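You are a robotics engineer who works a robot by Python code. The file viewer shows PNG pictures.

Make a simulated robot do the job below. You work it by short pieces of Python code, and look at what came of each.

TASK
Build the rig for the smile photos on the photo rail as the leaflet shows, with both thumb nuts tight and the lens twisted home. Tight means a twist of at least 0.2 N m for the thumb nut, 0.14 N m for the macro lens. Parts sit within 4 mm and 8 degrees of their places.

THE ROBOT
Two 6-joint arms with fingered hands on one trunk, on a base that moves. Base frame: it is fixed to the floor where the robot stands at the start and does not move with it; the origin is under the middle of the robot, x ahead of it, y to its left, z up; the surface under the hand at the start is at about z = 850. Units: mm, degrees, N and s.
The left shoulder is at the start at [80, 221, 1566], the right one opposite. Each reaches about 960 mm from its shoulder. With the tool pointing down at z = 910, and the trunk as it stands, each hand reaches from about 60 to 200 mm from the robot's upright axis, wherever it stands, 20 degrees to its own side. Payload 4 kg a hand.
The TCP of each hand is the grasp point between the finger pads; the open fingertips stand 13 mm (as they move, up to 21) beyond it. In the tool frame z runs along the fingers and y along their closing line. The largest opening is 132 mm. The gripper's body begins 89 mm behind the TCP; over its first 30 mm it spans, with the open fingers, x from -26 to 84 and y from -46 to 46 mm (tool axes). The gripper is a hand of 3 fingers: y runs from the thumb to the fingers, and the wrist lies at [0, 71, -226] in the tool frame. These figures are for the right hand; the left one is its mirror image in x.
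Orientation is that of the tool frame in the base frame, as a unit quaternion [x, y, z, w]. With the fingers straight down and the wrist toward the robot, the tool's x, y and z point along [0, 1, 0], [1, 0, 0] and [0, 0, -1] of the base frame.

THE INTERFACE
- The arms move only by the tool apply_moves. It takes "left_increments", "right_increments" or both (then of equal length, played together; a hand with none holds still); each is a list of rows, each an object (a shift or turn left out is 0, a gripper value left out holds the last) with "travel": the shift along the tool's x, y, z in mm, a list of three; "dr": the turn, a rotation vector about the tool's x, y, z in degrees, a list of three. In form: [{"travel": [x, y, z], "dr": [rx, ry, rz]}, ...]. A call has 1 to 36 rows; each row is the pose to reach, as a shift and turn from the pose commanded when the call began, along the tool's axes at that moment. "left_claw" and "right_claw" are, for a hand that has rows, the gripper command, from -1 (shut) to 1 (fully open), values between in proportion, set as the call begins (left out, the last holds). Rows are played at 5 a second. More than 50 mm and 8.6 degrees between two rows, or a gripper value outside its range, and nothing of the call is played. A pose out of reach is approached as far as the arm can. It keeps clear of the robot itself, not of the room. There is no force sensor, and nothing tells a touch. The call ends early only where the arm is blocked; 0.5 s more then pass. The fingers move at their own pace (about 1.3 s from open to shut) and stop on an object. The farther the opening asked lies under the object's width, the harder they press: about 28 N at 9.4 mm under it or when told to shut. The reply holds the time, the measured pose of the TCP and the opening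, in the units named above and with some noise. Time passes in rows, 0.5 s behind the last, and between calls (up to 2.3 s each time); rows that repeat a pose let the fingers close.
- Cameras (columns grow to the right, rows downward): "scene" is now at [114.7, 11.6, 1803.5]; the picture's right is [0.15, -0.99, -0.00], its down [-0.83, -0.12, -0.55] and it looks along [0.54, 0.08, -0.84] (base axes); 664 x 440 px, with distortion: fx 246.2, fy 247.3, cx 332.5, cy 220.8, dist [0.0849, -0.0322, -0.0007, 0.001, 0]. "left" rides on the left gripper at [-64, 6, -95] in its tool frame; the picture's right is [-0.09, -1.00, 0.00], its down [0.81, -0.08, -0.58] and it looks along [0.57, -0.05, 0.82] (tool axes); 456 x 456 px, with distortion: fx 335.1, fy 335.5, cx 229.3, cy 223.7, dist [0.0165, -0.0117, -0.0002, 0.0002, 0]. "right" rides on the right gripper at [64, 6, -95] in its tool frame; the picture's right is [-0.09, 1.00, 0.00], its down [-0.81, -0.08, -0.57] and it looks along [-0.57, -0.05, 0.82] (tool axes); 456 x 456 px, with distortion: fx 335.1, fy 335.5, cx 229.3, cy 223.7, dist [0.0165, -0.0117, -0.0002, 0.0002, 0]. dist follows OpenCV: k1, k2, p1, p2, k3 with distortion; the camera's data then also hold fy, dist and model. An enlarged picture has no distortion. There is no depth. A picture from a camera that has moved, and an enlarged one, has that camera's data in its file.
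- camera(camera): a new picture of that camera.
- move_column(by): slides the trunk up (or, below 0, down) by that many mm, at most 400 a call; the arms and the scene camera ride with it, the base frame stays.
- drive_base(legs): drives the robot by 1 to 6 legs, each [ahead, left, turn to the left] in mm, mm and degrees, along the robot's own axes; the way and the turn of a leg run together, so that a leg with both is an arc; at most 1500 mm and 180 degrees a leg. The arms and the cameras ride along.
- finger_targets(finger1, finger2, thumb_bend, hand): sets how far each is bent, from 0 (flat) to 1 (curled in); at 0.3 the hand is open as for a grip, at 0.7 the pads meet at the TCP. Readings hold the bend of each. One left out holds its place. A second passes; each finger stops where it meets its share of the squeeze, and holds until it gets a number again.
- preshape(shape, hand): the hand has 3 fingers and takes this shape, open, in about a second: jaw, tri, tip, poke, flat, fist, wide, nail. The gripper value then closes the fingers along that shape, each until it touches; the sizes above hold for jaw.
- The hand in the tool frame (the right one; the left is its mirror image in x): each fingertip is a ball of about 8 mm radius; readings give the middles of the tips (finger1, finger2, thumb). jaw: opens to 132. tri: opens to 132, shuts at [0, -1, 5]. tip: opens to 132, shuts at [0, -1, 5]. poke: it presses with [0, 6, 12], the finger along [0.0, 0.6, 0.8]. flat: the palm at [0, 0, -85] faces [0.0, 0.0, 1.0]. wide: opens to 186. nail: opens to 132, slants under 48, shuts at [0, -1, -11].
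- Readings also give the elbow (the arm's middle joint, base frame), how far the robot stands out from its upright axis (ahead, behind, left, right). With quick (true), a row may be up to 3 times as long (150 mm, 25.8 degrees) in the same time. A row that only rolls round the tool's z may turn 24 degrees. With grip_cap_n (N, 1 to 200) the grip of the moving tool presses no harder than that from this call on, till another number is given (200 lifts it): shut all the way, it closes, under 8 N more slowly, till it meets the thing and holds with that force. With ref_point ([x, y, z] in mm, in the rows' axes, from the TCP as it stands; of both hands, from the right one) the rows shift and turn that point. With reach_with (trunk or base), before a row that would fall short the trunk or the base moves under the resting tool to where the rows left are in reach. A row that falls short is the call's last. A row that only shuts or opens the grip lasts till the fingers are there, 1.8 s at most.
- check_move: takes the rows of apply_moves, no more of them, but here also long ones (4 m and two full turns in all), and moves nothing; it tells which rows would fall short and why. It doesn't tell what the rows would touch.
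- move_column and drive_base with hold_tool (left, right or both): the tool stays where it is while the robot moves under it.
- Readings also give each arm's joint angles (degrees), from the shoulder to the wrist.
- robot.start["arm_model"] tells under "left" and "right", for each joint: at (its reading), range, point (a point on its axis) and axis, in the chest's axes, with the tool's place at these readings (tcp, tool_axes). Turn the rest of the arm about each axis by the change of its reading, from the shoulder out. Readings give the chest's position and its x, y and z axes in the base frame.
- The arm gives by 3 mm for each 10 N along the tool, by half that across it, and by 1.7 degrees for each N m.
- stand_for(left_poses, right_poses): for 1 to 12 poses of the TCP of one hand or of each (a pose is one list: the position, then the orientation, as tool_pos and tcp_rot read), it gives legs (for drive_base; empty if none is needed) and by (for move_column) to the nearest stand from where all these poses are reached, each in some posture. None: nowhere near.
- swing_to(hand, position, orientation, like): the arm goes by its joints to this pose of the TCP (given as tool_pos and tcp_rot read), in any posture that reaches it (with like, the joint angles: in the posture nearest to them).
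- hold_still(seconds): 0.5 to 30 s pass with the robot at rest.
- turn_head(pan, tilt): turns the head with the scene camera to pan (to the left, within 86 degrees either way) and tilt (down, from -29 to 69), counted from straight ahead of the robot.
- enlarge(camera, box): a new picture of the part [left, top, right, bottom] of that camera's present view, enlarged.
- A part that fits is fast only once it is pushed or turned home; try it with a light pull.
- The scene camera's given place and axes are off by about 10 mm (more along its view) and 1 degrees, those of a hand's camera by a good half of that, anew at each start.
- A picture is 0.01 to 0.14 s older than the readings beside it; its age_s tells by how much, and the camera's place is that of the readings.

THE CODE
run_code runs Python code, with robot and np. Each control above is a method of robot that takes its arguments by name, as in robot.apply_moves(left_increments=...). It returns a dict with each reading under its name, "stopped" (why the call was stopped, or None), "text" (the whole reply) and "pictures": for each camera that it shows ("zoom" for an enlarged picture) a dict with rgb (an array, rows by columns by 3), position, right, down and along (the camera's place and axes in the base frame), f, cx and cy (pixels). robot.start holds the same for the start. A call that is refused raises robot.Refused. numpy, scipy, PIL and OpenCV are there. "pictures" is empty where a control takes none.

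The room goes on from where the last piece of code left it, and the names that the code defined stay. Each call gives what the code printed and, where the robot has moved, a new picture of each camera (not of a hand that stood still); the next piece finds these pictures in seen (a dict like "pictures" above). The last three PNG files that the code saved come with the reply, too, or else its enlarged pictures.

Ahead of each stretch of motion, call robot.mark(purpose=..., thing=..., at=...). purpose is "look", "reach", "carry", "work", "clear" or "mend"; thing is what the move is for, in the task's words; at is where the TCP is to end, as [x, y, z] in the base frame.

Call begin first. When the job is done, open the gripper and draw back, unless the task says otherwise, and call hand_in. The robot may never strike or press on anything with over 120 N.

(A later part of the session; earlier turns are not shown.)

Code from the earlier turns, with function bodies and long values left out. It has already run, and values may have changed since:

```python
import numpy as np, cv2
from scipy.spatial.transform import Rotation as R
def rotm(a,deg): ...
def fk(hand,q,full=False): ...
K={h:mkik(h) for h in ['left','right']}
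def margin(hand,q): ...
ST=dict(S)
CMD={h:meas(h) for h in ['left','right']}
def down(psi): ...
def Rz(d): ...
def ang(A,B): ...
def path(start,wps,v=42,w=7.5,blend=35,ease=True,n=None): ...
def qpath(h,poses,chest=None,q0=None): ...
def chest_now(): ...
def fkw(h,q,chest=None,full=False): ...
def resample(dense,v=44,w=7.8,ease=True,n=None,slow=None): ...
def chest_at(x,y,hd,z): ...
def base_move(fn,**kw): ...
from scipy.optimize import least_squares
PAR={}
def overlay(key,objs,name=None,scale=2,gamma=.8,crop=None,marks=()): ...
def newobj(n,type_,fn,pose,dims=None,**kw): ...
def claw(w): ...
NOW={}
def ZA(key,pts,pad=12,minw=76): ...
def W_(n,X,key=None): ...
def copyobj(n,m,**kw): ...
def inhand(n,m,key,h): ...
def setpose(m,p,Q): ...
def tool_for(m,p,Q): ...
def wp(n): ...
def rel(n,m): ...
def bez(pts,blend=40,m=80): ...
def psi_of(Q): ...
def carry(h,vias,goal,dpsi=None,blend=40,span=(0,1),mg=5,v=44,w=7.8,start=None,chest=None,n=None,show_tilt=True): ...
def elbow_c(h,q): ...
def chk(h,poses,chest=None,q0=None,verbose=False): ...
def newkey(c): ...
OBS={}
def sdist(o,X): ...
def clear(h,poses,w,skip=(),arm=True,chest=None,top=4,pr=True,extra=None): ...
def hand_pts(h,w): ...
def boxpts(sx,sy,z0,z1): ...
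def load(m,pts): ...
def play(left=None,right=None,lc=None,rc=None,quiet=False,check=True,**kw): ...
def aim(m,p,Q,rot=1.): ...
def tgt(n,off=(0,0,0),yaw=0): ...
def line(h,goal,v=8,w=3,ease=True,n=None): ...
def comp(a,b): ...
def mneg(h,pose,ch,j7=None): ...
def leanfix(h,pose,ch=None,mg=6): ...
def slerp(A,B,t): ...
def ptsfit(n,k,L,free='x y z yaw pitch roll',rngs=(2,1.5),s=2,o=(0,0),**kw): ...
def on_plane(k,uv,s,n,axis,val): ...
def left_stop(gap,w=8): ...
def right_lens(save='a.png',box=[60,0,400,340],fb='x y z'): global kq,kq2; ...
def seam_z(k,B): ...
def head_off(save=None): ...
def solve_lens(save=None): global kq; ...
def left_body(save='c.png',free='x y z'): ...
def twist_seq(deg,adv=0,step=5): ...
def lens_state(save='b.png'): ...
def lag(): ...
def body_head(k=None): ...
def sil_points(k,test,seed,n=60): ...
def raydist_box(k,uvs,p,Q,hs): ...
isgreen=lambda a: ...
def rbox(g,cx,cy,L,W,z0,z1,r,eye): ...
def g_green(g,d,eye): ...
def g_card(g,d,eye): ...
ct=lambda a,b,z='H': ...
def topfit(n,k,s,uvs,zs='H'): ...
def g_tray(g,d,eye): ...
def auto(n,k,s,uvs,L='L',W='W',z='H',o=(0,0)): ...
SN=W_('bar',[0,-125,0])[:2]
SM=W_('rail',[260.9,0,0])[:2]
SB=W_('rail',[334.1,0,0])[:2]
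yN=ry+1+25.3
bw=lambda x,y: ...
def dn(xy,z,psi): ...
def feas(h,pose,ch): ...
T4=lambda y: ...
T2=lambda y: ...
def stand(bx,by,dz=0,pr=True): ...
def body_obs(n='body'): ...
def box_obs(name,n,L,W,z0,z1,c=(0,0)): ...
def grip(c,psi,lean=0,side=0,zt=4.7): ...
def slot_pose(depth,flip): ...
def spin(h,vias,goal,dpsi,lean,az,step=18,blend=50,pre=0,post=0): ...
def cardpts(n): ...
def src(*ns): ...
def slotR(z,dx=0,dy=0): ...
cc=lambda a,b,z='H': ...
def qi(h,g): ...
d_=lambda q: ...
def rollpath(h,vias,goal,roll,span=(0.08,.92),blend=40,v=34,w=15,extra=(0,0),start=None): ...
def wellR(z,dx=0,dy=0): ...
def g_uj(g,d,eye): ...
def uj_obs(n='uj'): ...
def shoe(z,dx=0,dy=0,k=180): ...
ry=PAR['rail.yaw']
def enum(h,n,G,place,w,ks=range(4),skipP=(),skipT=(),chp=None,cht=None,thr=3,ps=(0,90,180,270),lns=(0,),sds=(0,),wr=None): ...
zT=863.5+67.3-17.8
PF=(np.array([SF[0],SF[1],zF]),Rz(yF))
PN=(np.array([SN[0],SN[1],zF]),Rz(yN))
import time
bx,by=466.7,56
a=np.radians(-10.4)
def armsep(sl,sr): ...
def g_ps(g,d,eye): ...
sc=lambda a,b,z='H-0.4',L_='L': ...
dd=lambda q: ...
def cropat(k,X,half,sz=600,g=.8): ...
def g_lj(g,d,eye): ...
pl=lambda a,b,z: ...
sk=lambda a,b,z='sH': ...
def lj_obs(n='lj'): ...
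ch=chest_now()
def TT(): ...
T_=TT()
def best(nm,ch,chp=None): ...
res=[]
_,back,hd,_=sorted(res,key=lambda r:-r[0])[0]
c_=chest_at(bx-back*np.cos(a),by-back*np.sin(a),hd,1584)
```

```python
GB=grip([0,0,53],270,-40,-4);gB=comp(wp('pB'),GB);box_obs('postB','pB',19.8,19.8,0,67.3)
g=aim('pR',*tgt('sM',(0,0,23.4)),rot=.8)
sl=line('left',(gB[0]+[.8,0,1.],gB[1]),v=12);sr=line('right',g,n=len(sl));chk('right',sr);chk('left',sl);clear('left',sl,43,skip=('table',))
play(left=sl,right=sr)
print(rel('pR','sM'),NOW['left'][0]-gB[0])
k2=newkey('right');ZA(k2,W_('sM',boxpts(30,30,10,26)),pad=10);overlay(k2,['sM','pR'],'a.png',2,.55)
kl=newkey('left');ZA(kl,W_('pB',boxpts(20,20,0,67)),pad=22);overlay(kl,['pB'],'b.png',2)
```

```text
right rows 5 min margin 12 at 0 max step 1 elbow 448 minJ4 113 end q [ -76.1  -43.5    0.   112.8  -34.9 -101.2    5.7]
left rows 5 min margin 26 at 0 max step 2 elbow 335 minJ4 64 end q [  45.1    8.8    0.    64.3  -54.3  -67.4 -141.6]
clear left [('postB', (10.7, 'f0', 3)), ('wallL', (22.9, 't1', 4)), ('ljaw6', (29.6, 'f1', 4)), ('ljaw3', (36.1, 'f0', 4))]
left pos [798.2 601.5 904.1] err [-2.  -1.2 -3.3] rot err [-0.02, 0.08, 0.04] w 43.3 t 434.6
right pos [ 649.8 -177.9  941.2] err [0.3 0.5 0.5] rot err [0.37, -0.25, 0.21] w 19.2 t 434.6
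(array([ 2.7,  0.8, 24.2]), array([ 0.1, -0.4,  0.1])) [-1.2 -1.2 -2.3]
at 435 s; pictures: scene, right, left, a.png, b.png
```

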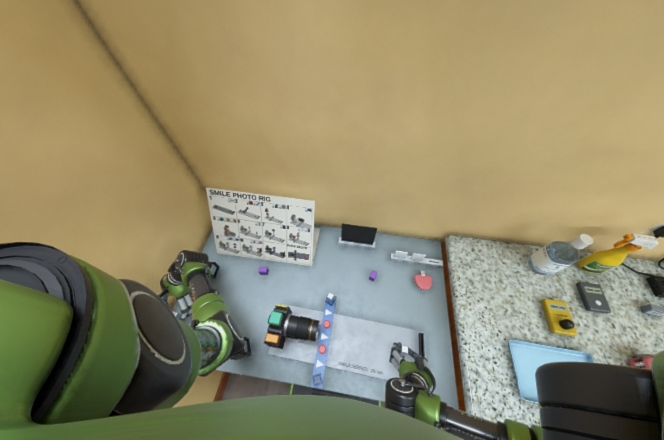

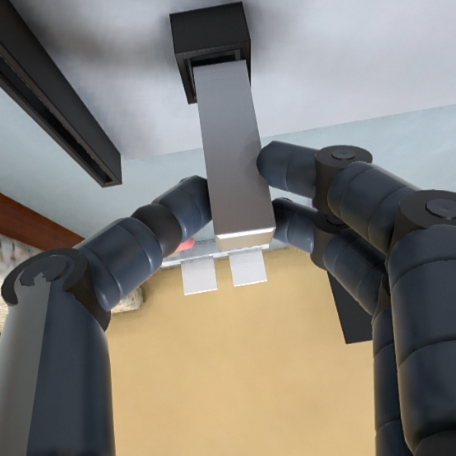

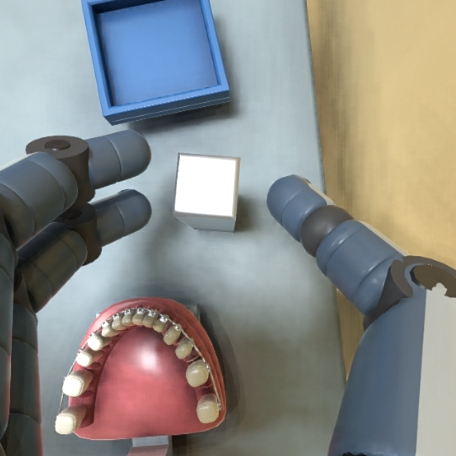

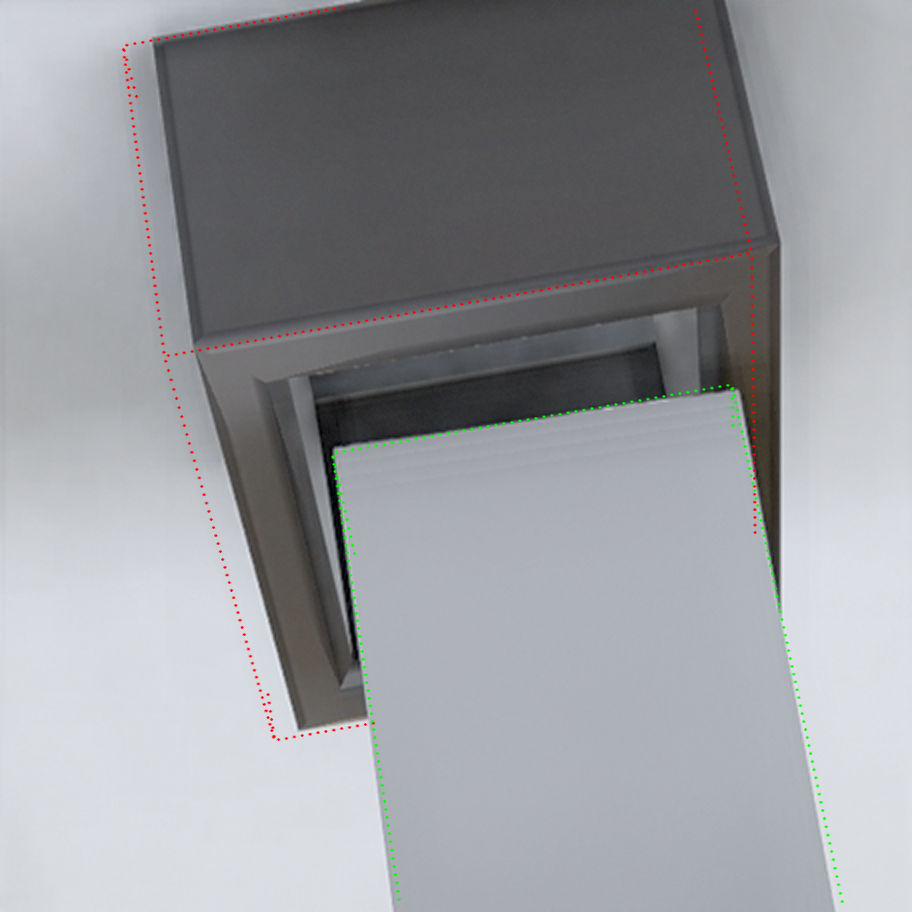

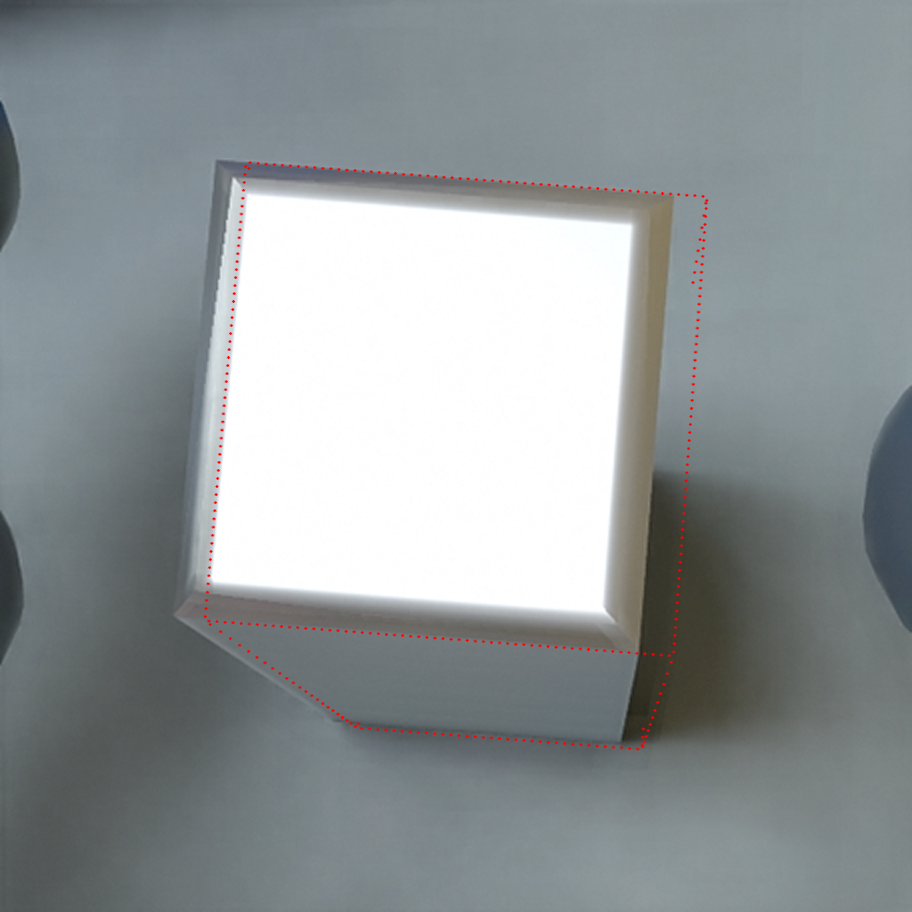

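```python
Ls=auto('sM',k2,2,[(193,347),(780,242),(298,730)],L='L',W='L',z=19.8)+auto('sM',k2,2,[(152,39)],L='L',W='L',z=0)
ptsfit('sM',k2,Ls,free='x y z yaw',rngs=None,prior={'sM.yaw':.5},verbose=2)
r_=rel('pR','sM');print(r_)
Lc=auto('pB',kl,2,[(215,160),(674,196),(637,653),(174,615)],z=66.9)+auto('pB',kl,2,[(335,722),(622,743)],z=0.3)
ptsfit('pB',kl,Lc,free='x y z yaw',rngs=None,prior={'pB.z':1.5},verbose=2);gB=comp(wp('pB'),GB);dl=gB[0]-NOW['left'][0];print('left corr',dl)
side=wp('sM')[1]@np.array([-r_[0][0],-r_[0][1],0]);p,Q=CMD['right']
sr=[(p+side+[0,0,-dz],Q) for dz in (0.8,3,7,13,19,22.5)]
play(right=sr,left=[(CMD['left'][0]+dl*np.array([1,1,.7]),CMD['left'][1])])
print(rel('pR','sM'),ST['right_fingertips'],gB[0]-NOW['left'][0])
k2=newkey('right');ZA(k2,np.vstack([W_('sM',boxpts(30,30,0,24)),W_('pR',boxpts(20,20,0,67))]),pad=12);overlay(k2,['sM','pR'],'a.png',2,.55)
kl=newkey('left');ZA(kl,W_('pB',boxpts(20,20,0,67)),pad=32);overlay(kl,['pB'],'b.png',2)
```

```text
sM.x=650.42(0.44)  sM.y=-177.35(0.13)  sM.z=862.97(0.47)  sM.yaw=77.82(0.25)
(array([ 1.2,  0.7, 24.1]), array([ 0.1, -0.4,  0.1]))
pB.x=795.81(0.10)  pB.y=602.17(0.06)  pB.z=849.44(0.42)  pB.yaw=-20.33(0.24)
left corr [ 0.6 -0.1  2. ]
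left pos [798.1 602.3 907.3] err [-2.6 -0.2 -1.4] rot err [0.11, 0.0, 0.06] w 43.3 t 436.3
right pos [ 651.4 -179.5  919.6] err [1.5 0.3 1.4] rot err [0.28, -0.33, 0.22] w 19.1 t 436.3
(array([-0. , -1.3,  2.5]), array([ 0.1, -0.3,  0.1])) [[12.0, 15.0, 4.0], [-11.9, 15.7, 4.0], [0.5, -16.4, 3.2]] [ 0.6 -1.  -1.3]
at 436 s; pictures: scene, right, a.png, b.png
```

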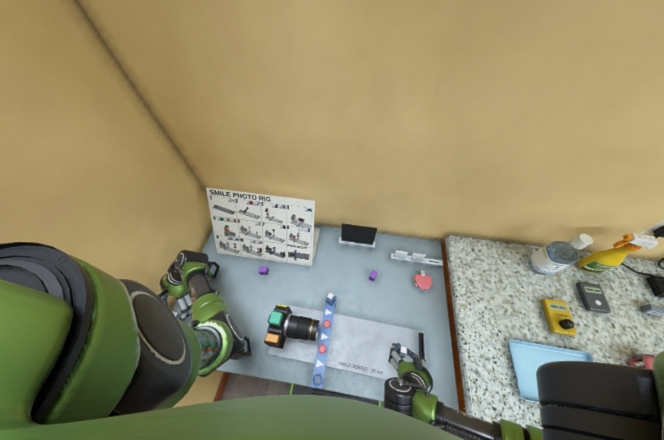

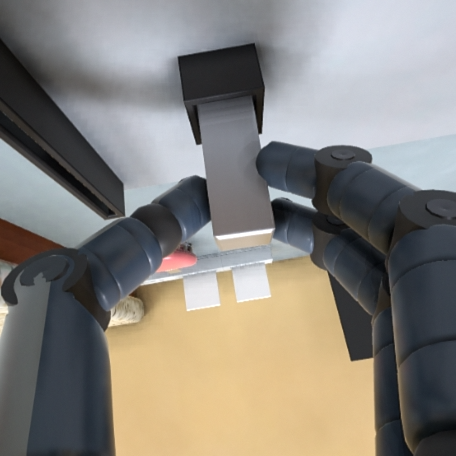

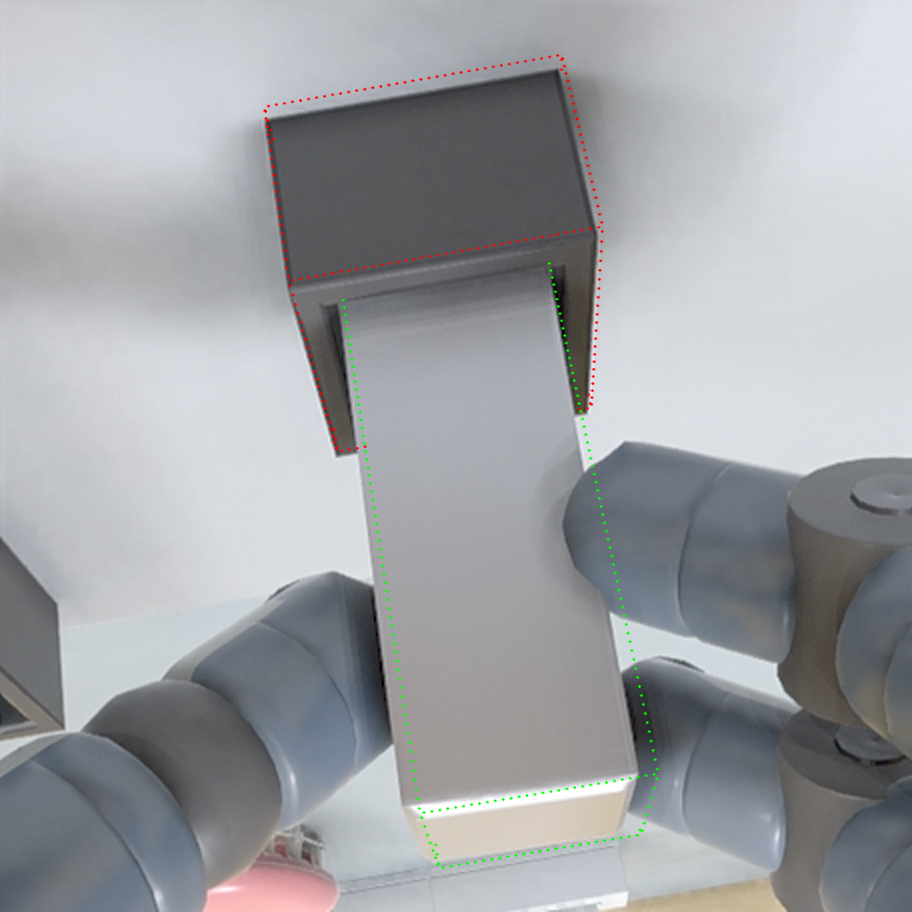

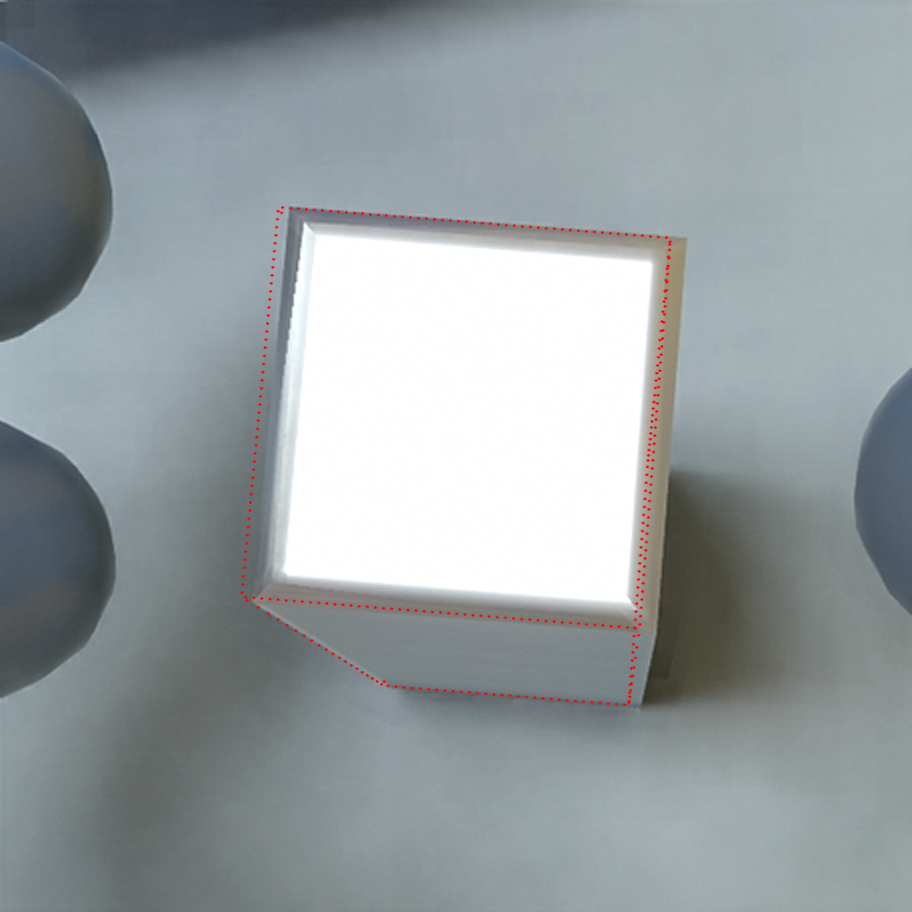

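```python
p,Q=CMD['right'];up=np.array([0,0,1.])*.7-.5*Q[:,2]
robot.mark(purpose='clear',thing='second post (left hand grips the third)',at=[float(x) for x in p+up*36])
play(right=[(p,Q),(p,Q),(p,Q),(p+up*10,Q),(p+up*26,Q),(p+up*36,Q)],left=[CMD['left']],rc=claw(42),lc=claw(19.8-13))
print(ST['left_fingertips'])
copyobj('pA','pM',parent='sM');setpose('pM',np.zeros(3),np.eye(3))
k2=newkey('right');ZA(k2,np.vstack([W_('sM',boxpts(30,30,0,24)),W_('pM',boxpts(20,20,0,67))]),pad=12);overlay(k2,['sM','pM'],'a.png',2,.55)
kl=newkey('left');ZA(kl,W_('pB',boxpts(20,20,0,67)),pad=22);overlay(kl,['pB'],'b.png',2)
```

```text
left pos [799.7 602.5 906.4] err [-1.1 -0.1 -2.3] rot err [0.01, 0.04, 0.01] w 19.8 t 438.8
right pos [ 640.3 -179.6  957.6] err [ 1.1 -0.5 -0.3] rot err [0.46, -0.21, 0.13] w 40.8 t 438.8
[[-13.0, 16.0, 5.0], [10.6, 15.7, 3.8], [0.0, -15.1, 1.8]]
at 439 s; pictures: scene, right, left, a.png, b.png
```

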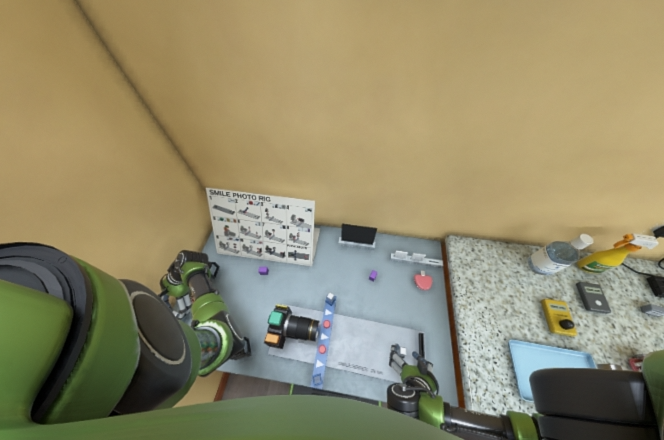

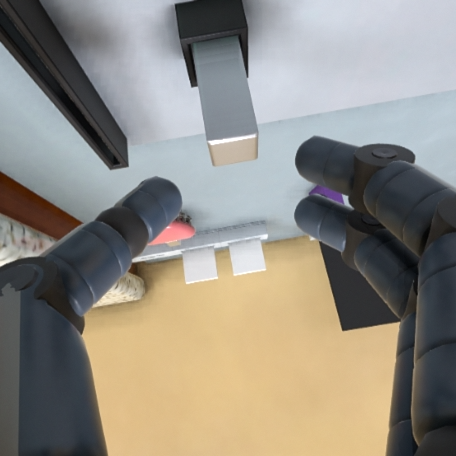

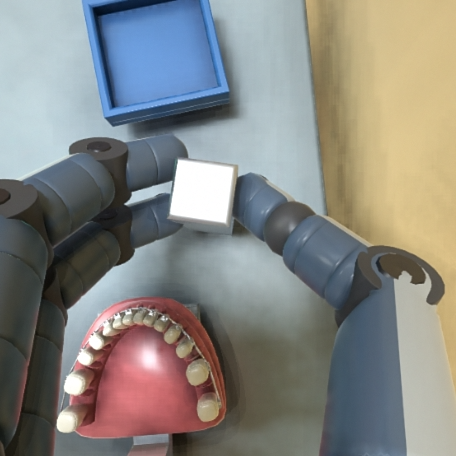

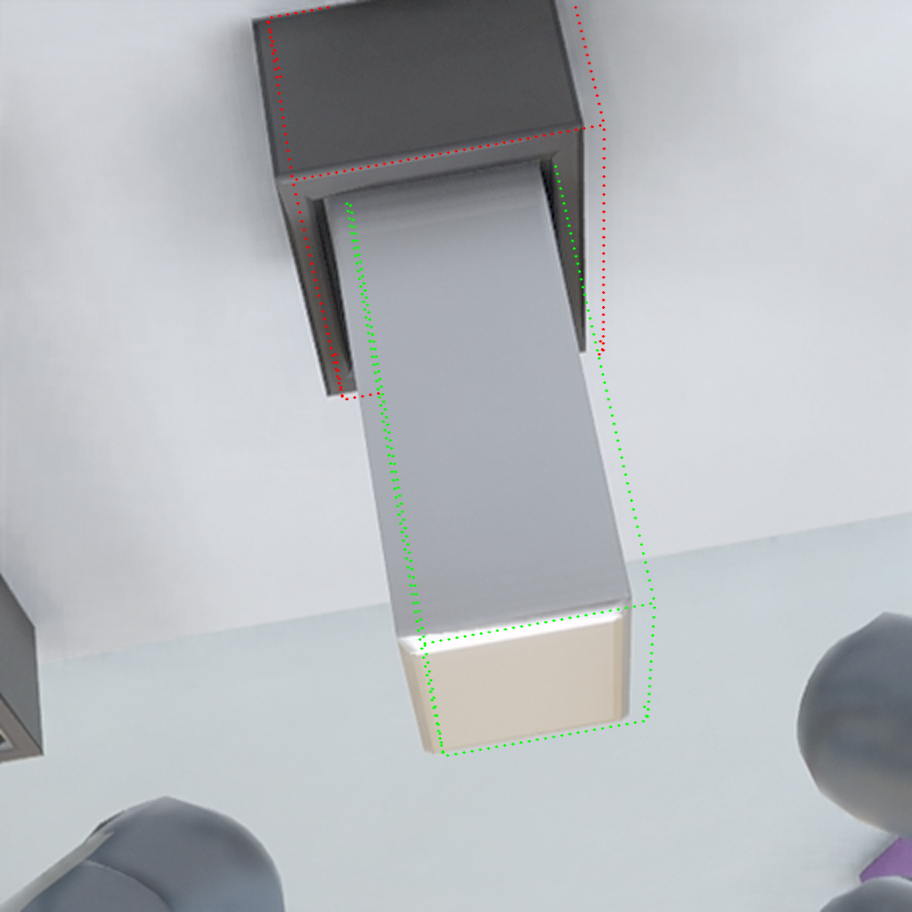

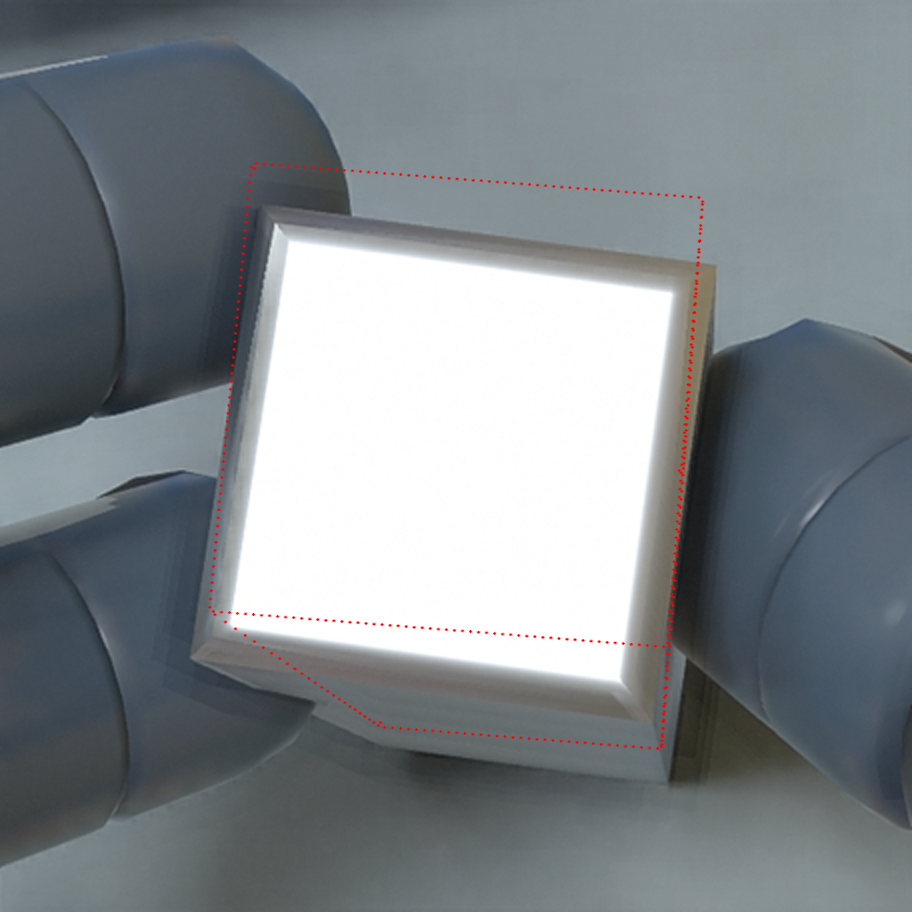

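```python
inhand('pB','pH',kl,'left')
L=auto('pH',kl,2,[(259,205),(717,265),(655,722),(191,659)],z=66.9)+auto('pH',kl,2,[(383,748),(667,785)],z=0.3)
ptsfit('pH',kl,L,rngs=None,prior={'pH.x':2,'pH.z':2,'pH.y':2},verbose=2);print(rel('pH','pB'))
LH=L;OBS.pop('postB',None);box_obs('postM','pM',20,20,0,67.3)
print(ST['robot x, y, heading'])
BX,BY,HD=ST['robot x, y, heading'];a=np.radians(HD);nb=np.array([BX-95*np.cos(a),BY-95*np.sin(a)]);nh=-4.
Mv=lambda P:(np.r_[nb,0]+Rz(nh-HD)@(P[0]-[BX,BY,0]),Rz(nh-HD)@P[1])
cN=(Mv(chest_now())[0],Mv(chest_now())[1])
newobj('sN','ps',g_ps,[SN[0],SN[1],871.5,yN+180],None)
gN=tool_for('pH',*tgt('sN',(0,0,20.2+16)));print(psi_of(gN[1]),feas('left',gN,cN),mneg('left',gN,cN))
q0,Q0=CMD['left'];ldl=load('pH',boxpts(19.8,19.8,0,67.3))
midL=(np.array([770,330,1075.]),rotm([0,0,1],60)@Q0)
sl=path(CMD['left'],[(q0+[0,-4,60],Q0),midL],v=36,w=7.5);chk('left',sl);clear('left',sl[1:],19,extra=ldl);print(qi('left',midL),Mv(midL)[0])
for ln in (0,-12,-25):
    G=grip([0,0,57],180,ln);g=comp(wp('wh1'),G);print(ln,feas('right',g,cN),mneg('right',g,cN).round(),[ (round(feas('right',comp(comp(P,(np.array([22,0,35.]),Rz(180))),G),cN))) for P in (PF,PN)]);clear('right',[g],22,skip=('wh1',),chest=cN)
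```

```text
pH.x=34.20(0.29)  pH.y=-3.38(0.15)  pH.z=42.83(0.38)  pH.yaw=4.35(0.32)  pH.pitch=39.05(0.15)  pH.roll=-172.50(0.28)
(array([2.1, 1.1, 2.1]), array([-3.2,  0.7,  0.7]))
[466.6, 56.1, -10.4]
17.1429835246649 18.701936181495753 [ -9.6 -35.7   0.  112.5  46.4 -96.3  11.2]
left rows 12 min margin -29 at 11 max step 9 elbow 265 minJ4 69 end q [  29.    -3.     0.   106.7  -40.5 -143.6 -109.7]
clear left [('wallL', (34.7, 't1', 0)), ('ljaw6', (34.7, 'load', 0)), ('ljaw3', (40.1, 'load', 0)), ('tray', (42.3, 'load', 0))]
([29.0, -3.0, 0.0, 107.0, -41.0, -144.0, -110.0], -28.5) [ 644.1  379.3 1075. ]
0 -5.698349213867971 [   6.   24.    0.   53.   -2.  -36. -178.] [24, 25]
clear right [('wh2', (27.6, 'f0', 0)), ('cstand', (28.1, 'f0', 0)), ('table', (49.0, 'f0', 0)), ('ujaw', (63.1, 'f1', 0))]
-12 3.7122948632313637 [ 11.  24.   0.  51.  20. -36. 168.] [27, 24]
clear right [('cstand', (25.7, 'f0', 0)), ('wh2', (27.9, 'f0', 0)), ('table', (46.5, 'f0', 0)), ('ujaw', (59.3, 'f1', 0))]
-25 19.612707213387637 [ 17.  27.   0.  42.  43. -38. 152.] [27, 15]
clear right [('cstand', (23.2, 'f0', 0)), ('wh2', (28.2, 'f1', 0)), ('table', (44.0, 'f0', 0)), ('ujaw', (55.2, 'f1', 0))]
at 439 s; pictures: none, as the robot has not moved
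```

```python
midL=(np.array([800,500,1005.]),rotm([0,0,1],5)@Q0)
sl=path(CMD['left'],[(q0+[0,-4,60],Q0),midL],v=34,w=7.5);chk('left',sl);clear('left',sl[1:],19,extra=ldl)
ride=[(midL[0]*(1-t)+Mv(midL)[0]*t,slerp(midL[1],Mv(midL)[1],t)) for t in np.linspace(0,1,6)];clear('left',ride,19,extra=ldl,arm=False)
s2=carry('left',[[600,330,1020],gN[0]+[-15,45,45]],gN,dpsi=120,start=Mv(midL),chest=cN,blend=60,span=(0,.92),w=8.2)
chk('left',s2,cN,q0=mneg('left',Mv(midL),cN));clear('left',s2,19,extra=ldl,chest=cN)
GW=grip([0,0,57],180,-22);gW1=comp(wp('wh1'),GW);preW=(gW1[0]+[0,0,42],gW1[1])
p0,P0=CMD['right'];midR=(p0+[110,-15,50],slerp(P0,preW[1],.3))
sr=path(CMD['right'],[(p0+[10,0,25],P0),midR],n=len(sl));chk('right',sr);clear('right',sr,42)
r2=carry('right',[[860,-230,1010]],preW,start=Mv(midR),chest=cN,n=len(s2));chk('right',r2,cN,q0=mneg('right',Mv(midR),cN));clear('right',r2,42,chest=cN);print(Mv(midR)[0],len(sl),len(s2))
E=np.array(fkw('left',qpath('left',sl)[-1],None,True)[2][3]);print('left elbow after',Mv((E,np.eye(3)))[0],sdist(OBS['wallL'],Mv((E,np.eye(3)))[0][None]))
```

```text
left rows 7 min margin 22 at 2 max step 7 elbow 277 minJ4 69 end q [  32.7   -0.9    0.    92.8  -51.2  -92.4 -145.9]
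clear left [('wallL', (33.2, 't1', 0)), ('ljaw6', (33.3, 'load', 0)), ('ljaw3', (37.5, 'load', 0)), ('tray', (40.6, 'load', 0))]
clear left [('tray', (73.9, 'load', 4)), ('ljaw6', (74.9, 'load', 0)), ('ljaw5', (75.2, 'load', 0)), ('ljaw2', (84.9, 'load', 0))]
max lean 58
left rows 28 min margin -13 at 22 max step 18 elbow 42 minJ4 93 end q [ -9.6 -35.7   0.  112.5  46.4 -96.3  11.2]
clear left [('g_bsN', (16.7, 'load', 27)), ('g_bar', (36.6, 'load', 27)), ('body', (38.7, 'load', 16)), ('orgW', (40.6, 'load', 16))]
right rows 7 min margin 9 at 0 max step 20 elbow 274 minJ4 119 end q [-14.  -41.6   0.  124.6 -41.8 -52.3 -71.7]
clear right [('postM', (29.9, 'f0', 0)), ('g_ms', (71.9, 'f0', 0)), ('g_slot', (77.1, 't0', 0)), ('g_rail', (92.4, 'f0', 0))]
right rows 28 min margin -7 at 22 max step 357 elbow 198 minJ4 58 end q [ 15.4  22.9   0.   58.   31.9 -45.4 164.4]
clear right [('wh1', (28.1, 'f0', 27)), ('wh2', (40.9, 'f0', 27)), ('cstand', (66.9, 'f0', 27)), ('wallB', (72.4, 't1', 27))]
[ 681.9 -143.9 1007.9] 7 28
left elbow after [ 488.9  305.8 1208.4] [435.6]
at 439 s; pictures: none, as the robot has not moved
```

```python
Mi=lambda P:(np.r_[BX,BY,0]+Rz(HD-nh)@(P[0]-np.r_[nb,0]),Rz(HD-nh)@P[1])
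midL=leanfix('left',(np.array([790,400,1020.]),Mi(gN)[1]),mg=6);print(ang(midL[1],Mi(gN)[1]),qi('left',midL))
sl=carry('left',[q0+[0,-4,60],[850,490,1010]],midL,dpsi=115,blend=40,span=(.12,1),w=8.3)
okl=chk('left',sl);clear('left',sl[1:],19,extra=ldl)
ride=[(midL[0]*(1-t)+Mv(midL)[0]*t,slerp(midL[1],Mv(midL)[1],t)) for t in np.linspace(0,1,6)];clear('left',ride,19,extra=ldl,arm=False)
s2=path(Mv(midL),[(np.array([590,330,1015.]),slerp(Mv(midL)[1],gN[1],.4)),(gN[0]+[-8,40,35],gN[1]),gN],v=36,blend=50)
chk('left',s2,cN,q0=mneg('left',Mv(midL),cN));clear('left',s2,19,extra=ldl,chest=cN)
h='right';print(len(sl),len(s2))
for psm in (-60,-75):
    midR=leanfix(h,(np.array([930,-270,1010.]),down(psm)),mg=12)
    sr=carry(h,[p0+[15,0,40]],midR,dpsi=psm-77,blend=40,span=(.05,1),w=8.4,mg=4);chk(h,sr);clear(h,sr,42)
    r2=carry(h,[],preW,dpsi=-191-psm,start=Mv(midR),chest=cN,w=8.4);chk(h,r2,cN,q0=mneg(h,Mv(midR),cN));clear(h,r2,42,chest=cN);print(Mv(midR)[0],len(sr),len(r2))
```

```text
41.99999999999999 ([71.0, -22.0, 0.0, 119.0, 9.0, -108.0, -70.0], np.float64(-11.4))
max lean 14
left rows 19 min margin 6 at 11 max step 6 elbow 146 minJ4 70 end q [  70.8  -22.1    0.   118.7    8.7 -108.3  -69.4]
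clear left [('wallL', (26.6, 'wrist0', 5)), ('ljaw6', (32.1, 'load', 0)), ('ljaw3', (37.0, 'load', 0)), ('tray', (42.6, 'load', 0))]
clear left [('flashN', (79.0, 'load', 4)), ('table', (120.6, 'load', 0)), ('gW', (125.9, 'cam0', 0)), ('tray', (132.6, 'load', 5))]
left rows 13 min margin -4 at 6 max step 13 elbow 55 minJ4 112 end q [ -9.6 -35.7   0.  112.5  46.4 -96.3  11.2]
clear left [('g_bsN', (16.7, 'load', 12)), ('g_bar', (36.6, 'load', 12)), ('flashN', (46.1, 'load', 2)), ('g_rail', (51.8, 'load', 12))]
19 13
max lean 16
right rows 19 min margin 6 at 10 max step 13 elbow 223 minJ4 101 end q [  10.4   -1.1    0.   100.8   28.7 -102.1   37.1]
clear right [('postM', (33.0, 'f0', 0)), ('g_ms', (75.2, 'f0', 0)), ('g_slot', (80.1, 't0', 0)), ('g_rail', (95.8, 'f0', 0))]
right rows 20 min margin 8 at 19 max step 9 elbow 272 minJ4 58 end q [ 15.4  22.9   0.   58.   31.9 -45.4 164.4]
clear right [('wh1', (28.1, 'f0', 19)), ('wh2', (40.9, 'f0', 19)), ('cstand', (66.9, 'f0', 19)), ('backdrop', (68.7, 't1', 12))]
[ 870.  -199.2 1010. ] 19 20
max lean 22
right rows 21 min margin 5 at 2 max step 9 elbow 224 minJ4 98 end q [  11.6    1.8    0.    98.    35.4 -102.7   53.2]
clear right [('postM', (32.9, 'f0', 0)), ('g_ms', (75.1, 'f0', 0)), ('g_slot', (80.0, 't0', 0)), ('wh2', (94.2, 'f0', 20))]
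right rows 18 min margin 8 at 17 max step 8 elbow 286 minJ4 58 end q [ 15.4  22.9   0.   58.   31.9 -45.4 164.4]
clear right [('wh1', (28.1, 'f0', 17)), ('wh2', (40.9, 'f0', 17)), ('cstand', (66.9, 'f0', 17)), ('wallB', (72.4, 't1', 17))]
[ 870.  -199.2 1010. ] 21 18
at 439 s; pictures: none, as the robot has not moved
```

```python
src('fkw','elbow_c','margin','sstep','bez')
def jpath(h,vias,goal,start=None,chest=None,blend=45,span=(0,1),v=42,w=8.2,n=None,q0=None,q1=None):
    p0,Q0=start or CMD[h];ch=chest or chest_now()
    q0=mneg(h,(p0,Q0),ch) if q0 is None else q0;q1=mneg(h,goal,ch) if q1 is None else q1
    pp=bez([p0]+list(vias)+[goal[0]],blend,120);L=np.r_[0,np.cumsum(np.linalg.norm(np.diff(pp,axis=0),axis=1))];u=np.clip((L/L[-1]-span[0])/(span[1]-span[0]),0,1);u=.6*u+.4*u*u*(3-2*u)
    F=[fkw(h,q0+(q1-q0)*t,ch)[:2] for t in u];D0=F[0][1].T@Q0;D1=F[-1][1].T@goal[1];Qs=[]
    sh=ch[0]+ch[1]@K[h]['pts'][1]
    for t,p,(fp,fQ) in zip(u,pp,F): Qs.append(fQ@slerp(D0,D1,t))
    return resample(list(zip(pp,Qs)),v,w,n=n)
midL=(np.array([800,500,1005.]),rotm([0,0,1],5)@Q0)
for vias in ([[620,330,1020],gN[0]+[-8,45,45]],[[640,330,1030],gN[0]+[-5,60,60]]):
    s2=jpath('left',vias,gN,start=Mv(midL),chest=cN,span=(0,.97))
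    chk('left',s2,cN,q0=mneg('left',Mv(midL),cN));clear('left',s2,19,extra=ldl,chest=cN)
print(np.array(qpath('left',s2,cN,mneg('left',Mv(midL),cN))).round());print([int(np.degrees(np.arccos(-Q[2,2]))) for p,Q in s2])
```

```text
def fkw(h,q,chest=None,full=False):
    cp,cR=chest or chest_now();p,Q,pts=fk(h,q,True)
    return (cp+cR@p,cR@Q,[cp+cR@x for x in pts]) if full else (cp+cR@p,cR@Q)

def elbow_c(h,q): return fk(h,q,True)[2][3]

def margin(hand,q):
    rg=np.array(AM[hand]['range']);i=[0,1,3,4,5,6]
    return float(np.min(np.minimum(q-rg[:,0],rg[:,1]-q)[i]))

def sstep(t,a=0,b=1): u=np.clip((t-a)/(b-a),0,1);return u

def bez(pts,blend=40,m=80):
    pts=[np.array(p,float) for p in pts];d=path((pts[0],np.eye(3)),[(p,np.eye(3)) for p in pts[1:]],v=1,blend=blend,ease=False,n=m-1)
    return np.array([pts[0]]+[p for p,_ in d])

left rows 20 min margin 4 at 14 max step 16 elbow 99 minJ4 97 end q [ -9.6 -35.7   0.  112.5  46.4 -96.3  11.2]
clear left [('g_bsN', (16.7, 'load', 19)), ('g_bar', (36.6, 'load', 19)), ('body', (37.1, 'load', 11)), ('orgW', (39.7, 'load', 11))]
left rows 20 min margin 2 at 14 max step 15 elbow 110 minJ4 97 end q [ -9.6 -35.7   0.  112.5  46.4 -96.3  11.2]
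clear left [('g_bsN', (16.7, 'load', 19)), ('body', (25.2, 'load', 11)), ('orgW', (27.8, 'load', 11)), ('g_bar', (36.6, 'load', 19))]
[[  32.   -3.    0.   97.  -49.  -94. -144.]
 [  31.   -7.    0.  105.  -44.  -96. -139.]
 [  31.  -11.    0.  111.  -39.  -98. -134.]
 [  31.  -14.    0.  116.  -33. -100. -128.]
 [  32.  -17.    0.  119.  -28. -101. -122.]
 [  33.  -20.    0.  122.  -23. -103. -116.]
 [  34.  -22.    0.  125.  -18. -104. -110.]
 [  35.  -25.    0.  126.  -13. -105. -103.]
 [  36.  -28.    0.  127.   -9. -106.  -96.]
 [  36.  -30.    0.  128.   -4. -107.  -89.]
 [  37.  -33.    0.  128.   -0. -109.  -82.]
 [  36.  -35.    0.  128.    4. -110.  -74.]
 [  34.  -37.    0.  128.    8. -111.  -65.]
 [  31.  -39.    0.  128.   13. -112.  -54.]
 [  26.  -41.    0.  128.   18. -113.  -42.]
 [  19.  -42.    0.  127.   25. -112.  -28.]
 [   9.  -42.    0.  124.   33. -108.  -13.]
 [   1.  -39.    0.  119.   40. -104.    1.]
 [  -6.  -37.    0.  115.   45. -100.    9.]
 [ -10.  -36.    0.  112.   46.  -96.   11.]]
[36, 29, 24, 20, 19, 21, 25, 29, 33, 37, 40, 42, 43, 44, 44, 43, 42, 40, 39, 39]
at 439 s; pictures: none, as the robot has not moved
```

```python
from scipy.special import comb
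def plan(h,vias,goal,dpsi=None,start=None,chest=None,w=40,extra=None,skip=(),fmin=7,cmin=22,span=(.05,.95),N=26,nb=4,blend=45,v=42,wr=8.2,n=None,it=14,ends=(.1,.1),pr=True,lean0=None):
    p0,Q0=start or CMD[h];p1,Q1=goal;ch=chest or chest_now()
    pp=bez([p0]+list(vias)+[p1],blend,200);L=np.r_[0,np.cumsum(np.linalg.norm(np.diff(pp,axis=0),axis=1))];L/=L[-1]
    d=(psi_of(Q1)-psi_of(Q0)+180)%360-180
    if dpsi is not None: d+=360*np.round((dpsi-d)/360)
    E0=down(psi_of(Q0)).T@Q0;E1=down(psi_of(Q1)).T@Q1;a0=psi_of(Q0)
    T0=R.from_matrix(Q0@down(a0).T).as_rotvec();T1=R.from_matrix(Q1@down(a0+d).T).as_rotvec()
    def basis(t,k=nb):
        s=np.clip((t-ends[0]*.6)/(1-.6*(ends[0]+ends[1])),0,1);return np.array([comb(k+1,i)*s**i*(1-s)**(k+1-i) for i in range(1,k+1)]).T
    def build(x,t):
        x=x.reshape(nb,6);B=basis(t);P=np.array([np.interp(t,L,pp[:,k]) for k in range(3)]).T+B@x[:,:3]*4;u=np.clip((t-span[0])/(span[1]-span[0]),0,1)
        off=B@x[:,3:];rv=T0*(1-u[:,None])+T1*u[:,None];rv[:,:2]+=np.radians(off[:,:2]);M=R.from_rotvec(rv).as_matrix()
        return [(P[i],M[i]@down(a0+d*u[i]+off[i,2])) for i in range(len(t))]
    X,Rr,_=hand_pts(h,w);X=X[::3];Rr=Rr[::3]
    if extra is not None: X=np.vstack([X,extra]);Rr=np.r_[Rr,np.zeros(len(extra))]
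    obs=[o for k,o in OBS.items() if not any(k.startswith(s) for s in skip) and sdist(o,pp[::8]).min()<330]
    t=np.linspace(0,1,N);tt=np.linspace(0,1,6)[:,None]
    def evalp(P):
        F=[];Y=[];Q_=[];q=None
        for p,Q in P:
            q=mneg(h,(p,Q),ch)
            if q is None: F.append(-30-(np.linalg.norm(p-ch[0])-600)*.05);arm=np.tile(p+[0,0,400],(6,1));Q_.append(Q_[-1] if Q_ else np.zeros(7))
            else:
                pts=fk(h,q,True)[2];E=pts[3];F.append(min(margin(h,q),(np.hypot(max(E[0]+40,0),E[1])-180)/3,q[3]-12));e=ch[0]+ch[1]@E;wz=ch[0]+ch[1]@pts[5];arm=e+tt*(wz-e);Q_.append(q)
            Y.append(np.vstack([p+X@Q.T,arm]))
        Y=np.array(Y);RR=np.r_[Rr,np.linspace(62,45,6)];C=np.min([(sdist(o,Y.reshape(-1,3)).reshape(len(P),-1)-RR).min(1) for o in obs],axis=0)
        return np.array(F),C,np.array(Q_)
    F0,C0,_=evalp(build(np.zeros(nb*6),t));ramp=lambda a_,b_,m:np.minimum(m,np.minimum(a_+(m-a_)*np.clip(t/ends[0],0,9) if a_<m else m,b_+(m-b_)*np.clip((1-t)/ends[1],0,9) if b_<m else m))
    ft=ramp(F0[0],F0[-1],fmin);ct_=ramp(C0[0],C0[-1],cmin)
    def res(x):
        P=build(x,t);F,C,Q_=evalp(P);pos=np.array([p for p,_ in P]);Rs=R.from_matrix([Q for _,Q in P]);dr=np.degrees((Rs[1:]*Rs[:-1].inv()).as_rotvec());dq=(np.diff(Q_,axis=0)+180)%360-180
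        return np.r_[(np.diff(pos,axis=0)/v).ravel(),(dr/wr).ravel(),(dq/25).ravel(),np.maximum(ft-F,0)*.8,np.maximum(ct_-C,0)*.35,x*.004]
    x0=np.zeros((nb,6))
    if lean0 is not None: x0[:,3:5]=lean0[0]*np.array([np.sin(np.radians(lean0[1])),-np.cos(np.radians(lean0[1]))])
    s=least_squares(res,x0.ravel(),diff_step=None,max_nfev=it,x_scale=10.,jac=lambda x:(lambda f0:np.array([(res(x+e*.3)-f0)/.3 for e in np.eye(len(x))]).T)(res(x)))
    seq=resample(build(s.x,np.linspace(0,1,150)),v,wr,n=n)
    if pr: chk(h,seq,ch,q0=mneg(h,(p0,Q0),ch));clear(h,seq[1:],w,skip=skip,extra=extra,chest=ch,top=3)
    return seq
t0=time.time()
s2=plan('left',[[640,330,1030],gN[0]+[-5,40,50]],gN,dpsi=115,start=Mv(midL),chest=cN,w=19,extra=ldl)
print(time.time()-t0);print(np.array(qpath('left',s2,cN,mneg('left',Mv(midL),cN))).round());print(np.array([np.r_[p,psi_of(Q),np.degrees(np.arccos(-Q[2,2]))] for p,Q in s2]).round())
```

```text
left rows 20 min margin 2 at 8 max step 11 elbow 185 minJ4 95 end q [ -9.6 -35.7   0.  112.5  46.4 -96.3  11.2]
clear left [('g_bsN', (16.7, 'load', 18)), ('flashN', (18.3, 'load', 6)), ('body', (32.0, 'f2', 9))]
9.919494390487671
[[  30.   -3.    0.   95.  -51.  -95. -145.]
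 [  28.   -5.    0.   99.  -50.  -98. -137.]
 [  26.   -8.    0.  103.  -48. -101. -129.]
 [  25.  -12.    0.  107.  -45. -103. -121.]
 [  23.  -15.    0.  111.  -42. -106. -112.]
 [  21.  -18.    0.  114.  -38. -108. -103.]
 [  20.  -21.    0.  117.  -34. -110.  -93.]
 [  17.  -24.    0.  119.  -29. -112.  -83.]
 [  15.  -27.    0.  121.  -23. -113.  -72.]
 [  13.  -30.    0.  123.  -16. -113.  -61.]
 [  11.  -33.    0.  124.   -9. -112.  -51.]
 [   8.  -36.    0.  124.   -2. -111.  -40.]
 [   5.  -38.    0.  125.    6. -109.  -30.]
 [   2.  -39.    0.  125.   14. -107.  -21.]
 [  -0.  -40.    0.  124.   21. -106.  -12.]
 [  -3.  -40.    0.  123.   29. -104.   -4.]
 [  -4.  -40.    0.  121.   36. -103.    2.]
 [  -4.  -38.    0.  119.   42. -103.    7.]
 [  -6.  -37.    0.  115.   45. -100.   10.]
 [ -10.  -36.    0.  112.   46.  -96.   11.]]
[[ 654.  532. 1007.  -99.   40.]
 [ 651.  505. 1006.  -94.   35.]
 [ 648.  480. 1003.  -89.   30.]
 [ 645.  455. 1000.  -83.   25.]
 [ 642.  430.  997.  -77.   20.]
 [ 639.  404.  995.  -71.   16.]
 [ 635.  378.  993.  -64.   14.]
 [ 631.  352.  991.  -58.   14.]
 [ 625.  326.  988.  -51.   15.]
 [ 617.  300.  986.  -44.   18.]
 [ 609.  274.  983.  -37.   22.]
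 [ 601.  249.  981.  -29.   25.]
 [ 593.  224.  982.  -20.   28.]
 [ 586.  201.  984.  -12.   31.]
 [ 580.  178.  987.   -4.   34.]
 [ 576.  158.  990.    3.   36.]
 [ 575.  140.  990.    9.   37.]
 [ 578.  126.  986.   14.   39.]
 [ 581.  114.  973.   17.   40.]
 [ 582.  105.  963.   17.   40.]]
at 439 s; pictures: none, as the robot has not moved
```

```python
sl=path(CMD['left'],[(q0+[0,-4,60],Q0),midL],v=28,w=7.5)
midR=(np.array([800,-215,1010.]),rotm([0,0,1],-38)@rotm([np.sin(np.radians(-10)),-np.cos(np.radians(-10)),0],-8)@P0)
sr=path(CMD['right'],[(p0+[8,0,28],P0),midR],v=36,w=7.5)
okl=chk('left',sl);okr=chk('right',sr);cl=clear('left',sl[1:],19,extra=ldl);cr=clear('right',sr,42)
assert okl and okr and min(cl,cr)>15
robot.mark(purpose='carry',thing='third post to the near socket of the flash bar',at=[float(x) for x in gN[0]-[0,0,35]])
play(left=sl,right=sr)
base_move(robot.drive_base,legs=[[-102,0,6]])
print(ST['text'][:300])
```

```text
left rows 8 min margin 22 at 3 max step 6 elbow 277 minJ4 68 end q [  32.7   -0.9    0.    92.8  -51.2  -92.4 -145.9]
right rows 8 min margin -2 at 7 max step 17 elbow 254 minJ4 112 end q [ -24.8  -15.3    0.   112.   -39.5 -116.9  -25.5]
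clear left [('wallL', (32.0, 't1', 0)), ('ljaw6', (32.3, 'load', 0)), ('ljaw3', (34.7, 'load', 0)), ('tray', (38.6, 'load', 0))]
clear right [('postM', (31.0, 'f0', 0)), ('g_ms', (73.1, 'f0', 0)), ('g_slot', (78.2, 't0', 0)), ('g_rail', (93.7, 'f0', 0))]
Traceback (most recent call last):
  File "code313", line 5, in <module>
    assert okl and okr and min(cl,cr)>15
           ^^^^^^^^^^^^^^^^^^^^^^^^^^^^^
AssertionError
at 439 s; pictures: none, as the robot has not moved
```

```python
midR=leanfix('right',midR,mg=10)
sr=path(CMD['right'],[(p0+[8,0,28],P0),midR],v=36,w=7.5)
okr=chk('right',sr);cr=clear('right',sr,42)
assert okl and okr and min(cl,cr)>15
robot.mark(purpose='carry',thing='third post to the near socket of the flash bar',at=[float(x) for x in gN[0]-[0,0,35]])
play(left=sl,right=sr)
base_move(robot.drive_base,legs=[[-102,0,6]])
print(ST['text'][:300])
```

```text
right rows 8 min margin 9 at 0 max step 16 elbow 277 minJ4 114 end q [ -30.   -22.9    0.   114.4  -40.5 -104.8   -8.1]
clear right [('postM', (31.0, 'f0', 0)), ('g_ms', (73.1, 'f0', 0)), ('g_slot', (78.2, 't0', 0)), ('g_rail', (93.7, 'f0', 0))]
left pos [ 799.7  501.  1004.3] err [-0.3  1.  -0.7] rot err [-0.1, 0.22, 0.22] w 19.8 t 440.9
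right pos [ 802.  -215.9 1011. ] err [ 2.  -0.9  1. ] rot err [-0.01, -0.26, 0.01] w 40.8 t 440.9
[362.4, 74.7, -4.5] [366.7, 72.6, 1583.5] t 443.0
left [650.6, 547.8, 1004.0] [0.935, -0.085, -0.345, 0.005]
right [727.9, -163.5, 1010.6] [0.38, 0.849, 0.002, 0.367]
time_s: 443.0
left_tool_pos: [650.6, 547.8, 1004.0]
left_tcp_rot: [0.935, -0.085, -0.345, 0.005]
left_gripper_width: 19.4
left_shape: tri
left_bend: [0.66, 0.66, 0.64]
left_fingertips: [[-12.1, 15.4, 4.3], [12.1, 14.4, 4.1], [-0.6, -15.6, 2.5]]
left_joint angles: [33.5, -1.6, 0.0, 93.5, -50.9, -92.1
at 443 s; pictures: scene, right, left
```

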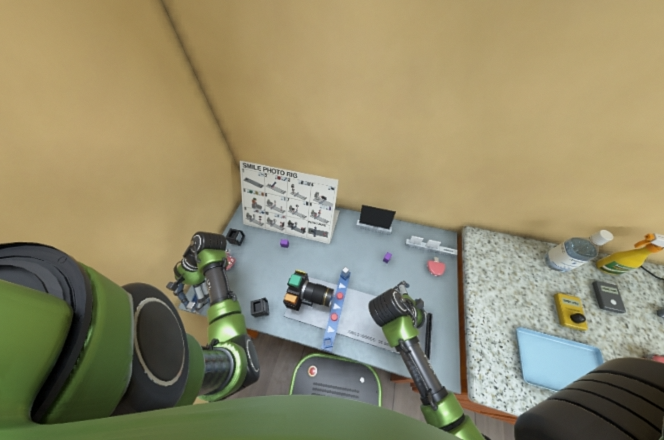

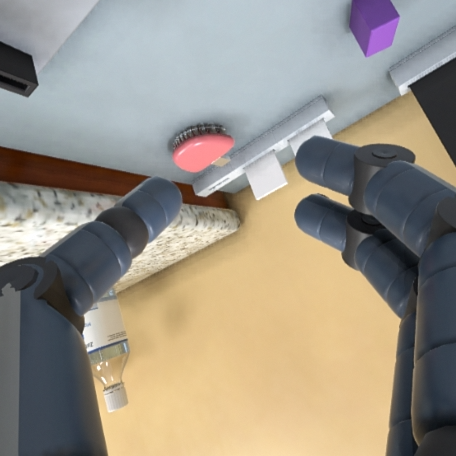

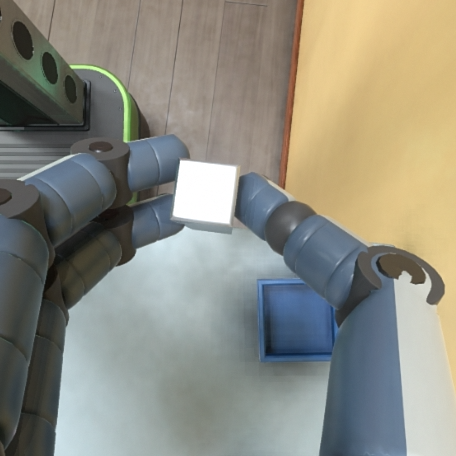

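```python
ks=newkey('scene');ZA(ks,np.array([[560,100,850],[850,50,940],[740,300,1050],[680,390,850],[600,-100,850]]),pad=4);overlay(ks,['body','sN','sF','pF','flN'],'a.png',1.5,.7)
cN=chest_now()
gN=tool_for('pH',*tgt('sN',(0,0,20.2+22)));side=-gN[1][:,2].copy();side[2]=0;side/=np.linalg.norm(side);gN1=(gN[0]+side*50,gN[1])
s2=plan('left',[[630,330,1010]],gN1,dpsi=115,w=19,extra=ldl,fmin=8)
GW=grip([0,0,57],180,-24);gW1=comp(wp('wh1'),GW);preW=(gW1[0]+[0,0,40],gW1[1]);print(qi('right',gW1),qi('right',preW),psi_of(CMD['right'][1]))
r2=plan('right',[[880,-230,1020]],preW,dpsi=-235,w=30,lean0=(25,0))
n=max(len(s2),len(r2));print(armsep(s2+[s2[-1]]*(n-len(s2)),r2+[r2[-1]]*(n-len(r2))))
```

```text
left rows 21 min margin 1 at 19 max step 14 elbow 159 minJ4 95 end q [  12.7  -38.8    0.   114.8   37.3 -109.9   -5.5]
clear left [('body', (21.3, 'f2', 10)), ('flashN', (22.0, 'load', 6)), ('orgW', (24.3, 'f2', 10))]
([10.0, 12.0, 0.0, 66.0, 36.0, -44.0, 161.0], 11.3) ([10.0, 10.0, 0.0, 75.0, 32.0, -50.0, 166.0], 5.6) 47.884386449442616
right rows 32 min margin 7 at 7 max step 7 elbow 246 minJ4 55 end q [ 15.2  24.5   0.   54.8  35.1 -44.5 162.6]
clear right [('wh1', (22.3, 'f0', 30)), ('wh2', (37.0, 'f0', 30)), ('cstand', (63.5, 'f0', 30))]
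[269, 277, 277, 277, 274, 267, 267, 272, 280, 275, 266, 258, 254, 251, 246, 247, 253, 267, 286, 292, 286, 292, 297, 302, 307, 311, 315, 318, 320, 321, 323, 333]
at 443 s; pictures: a.png
```

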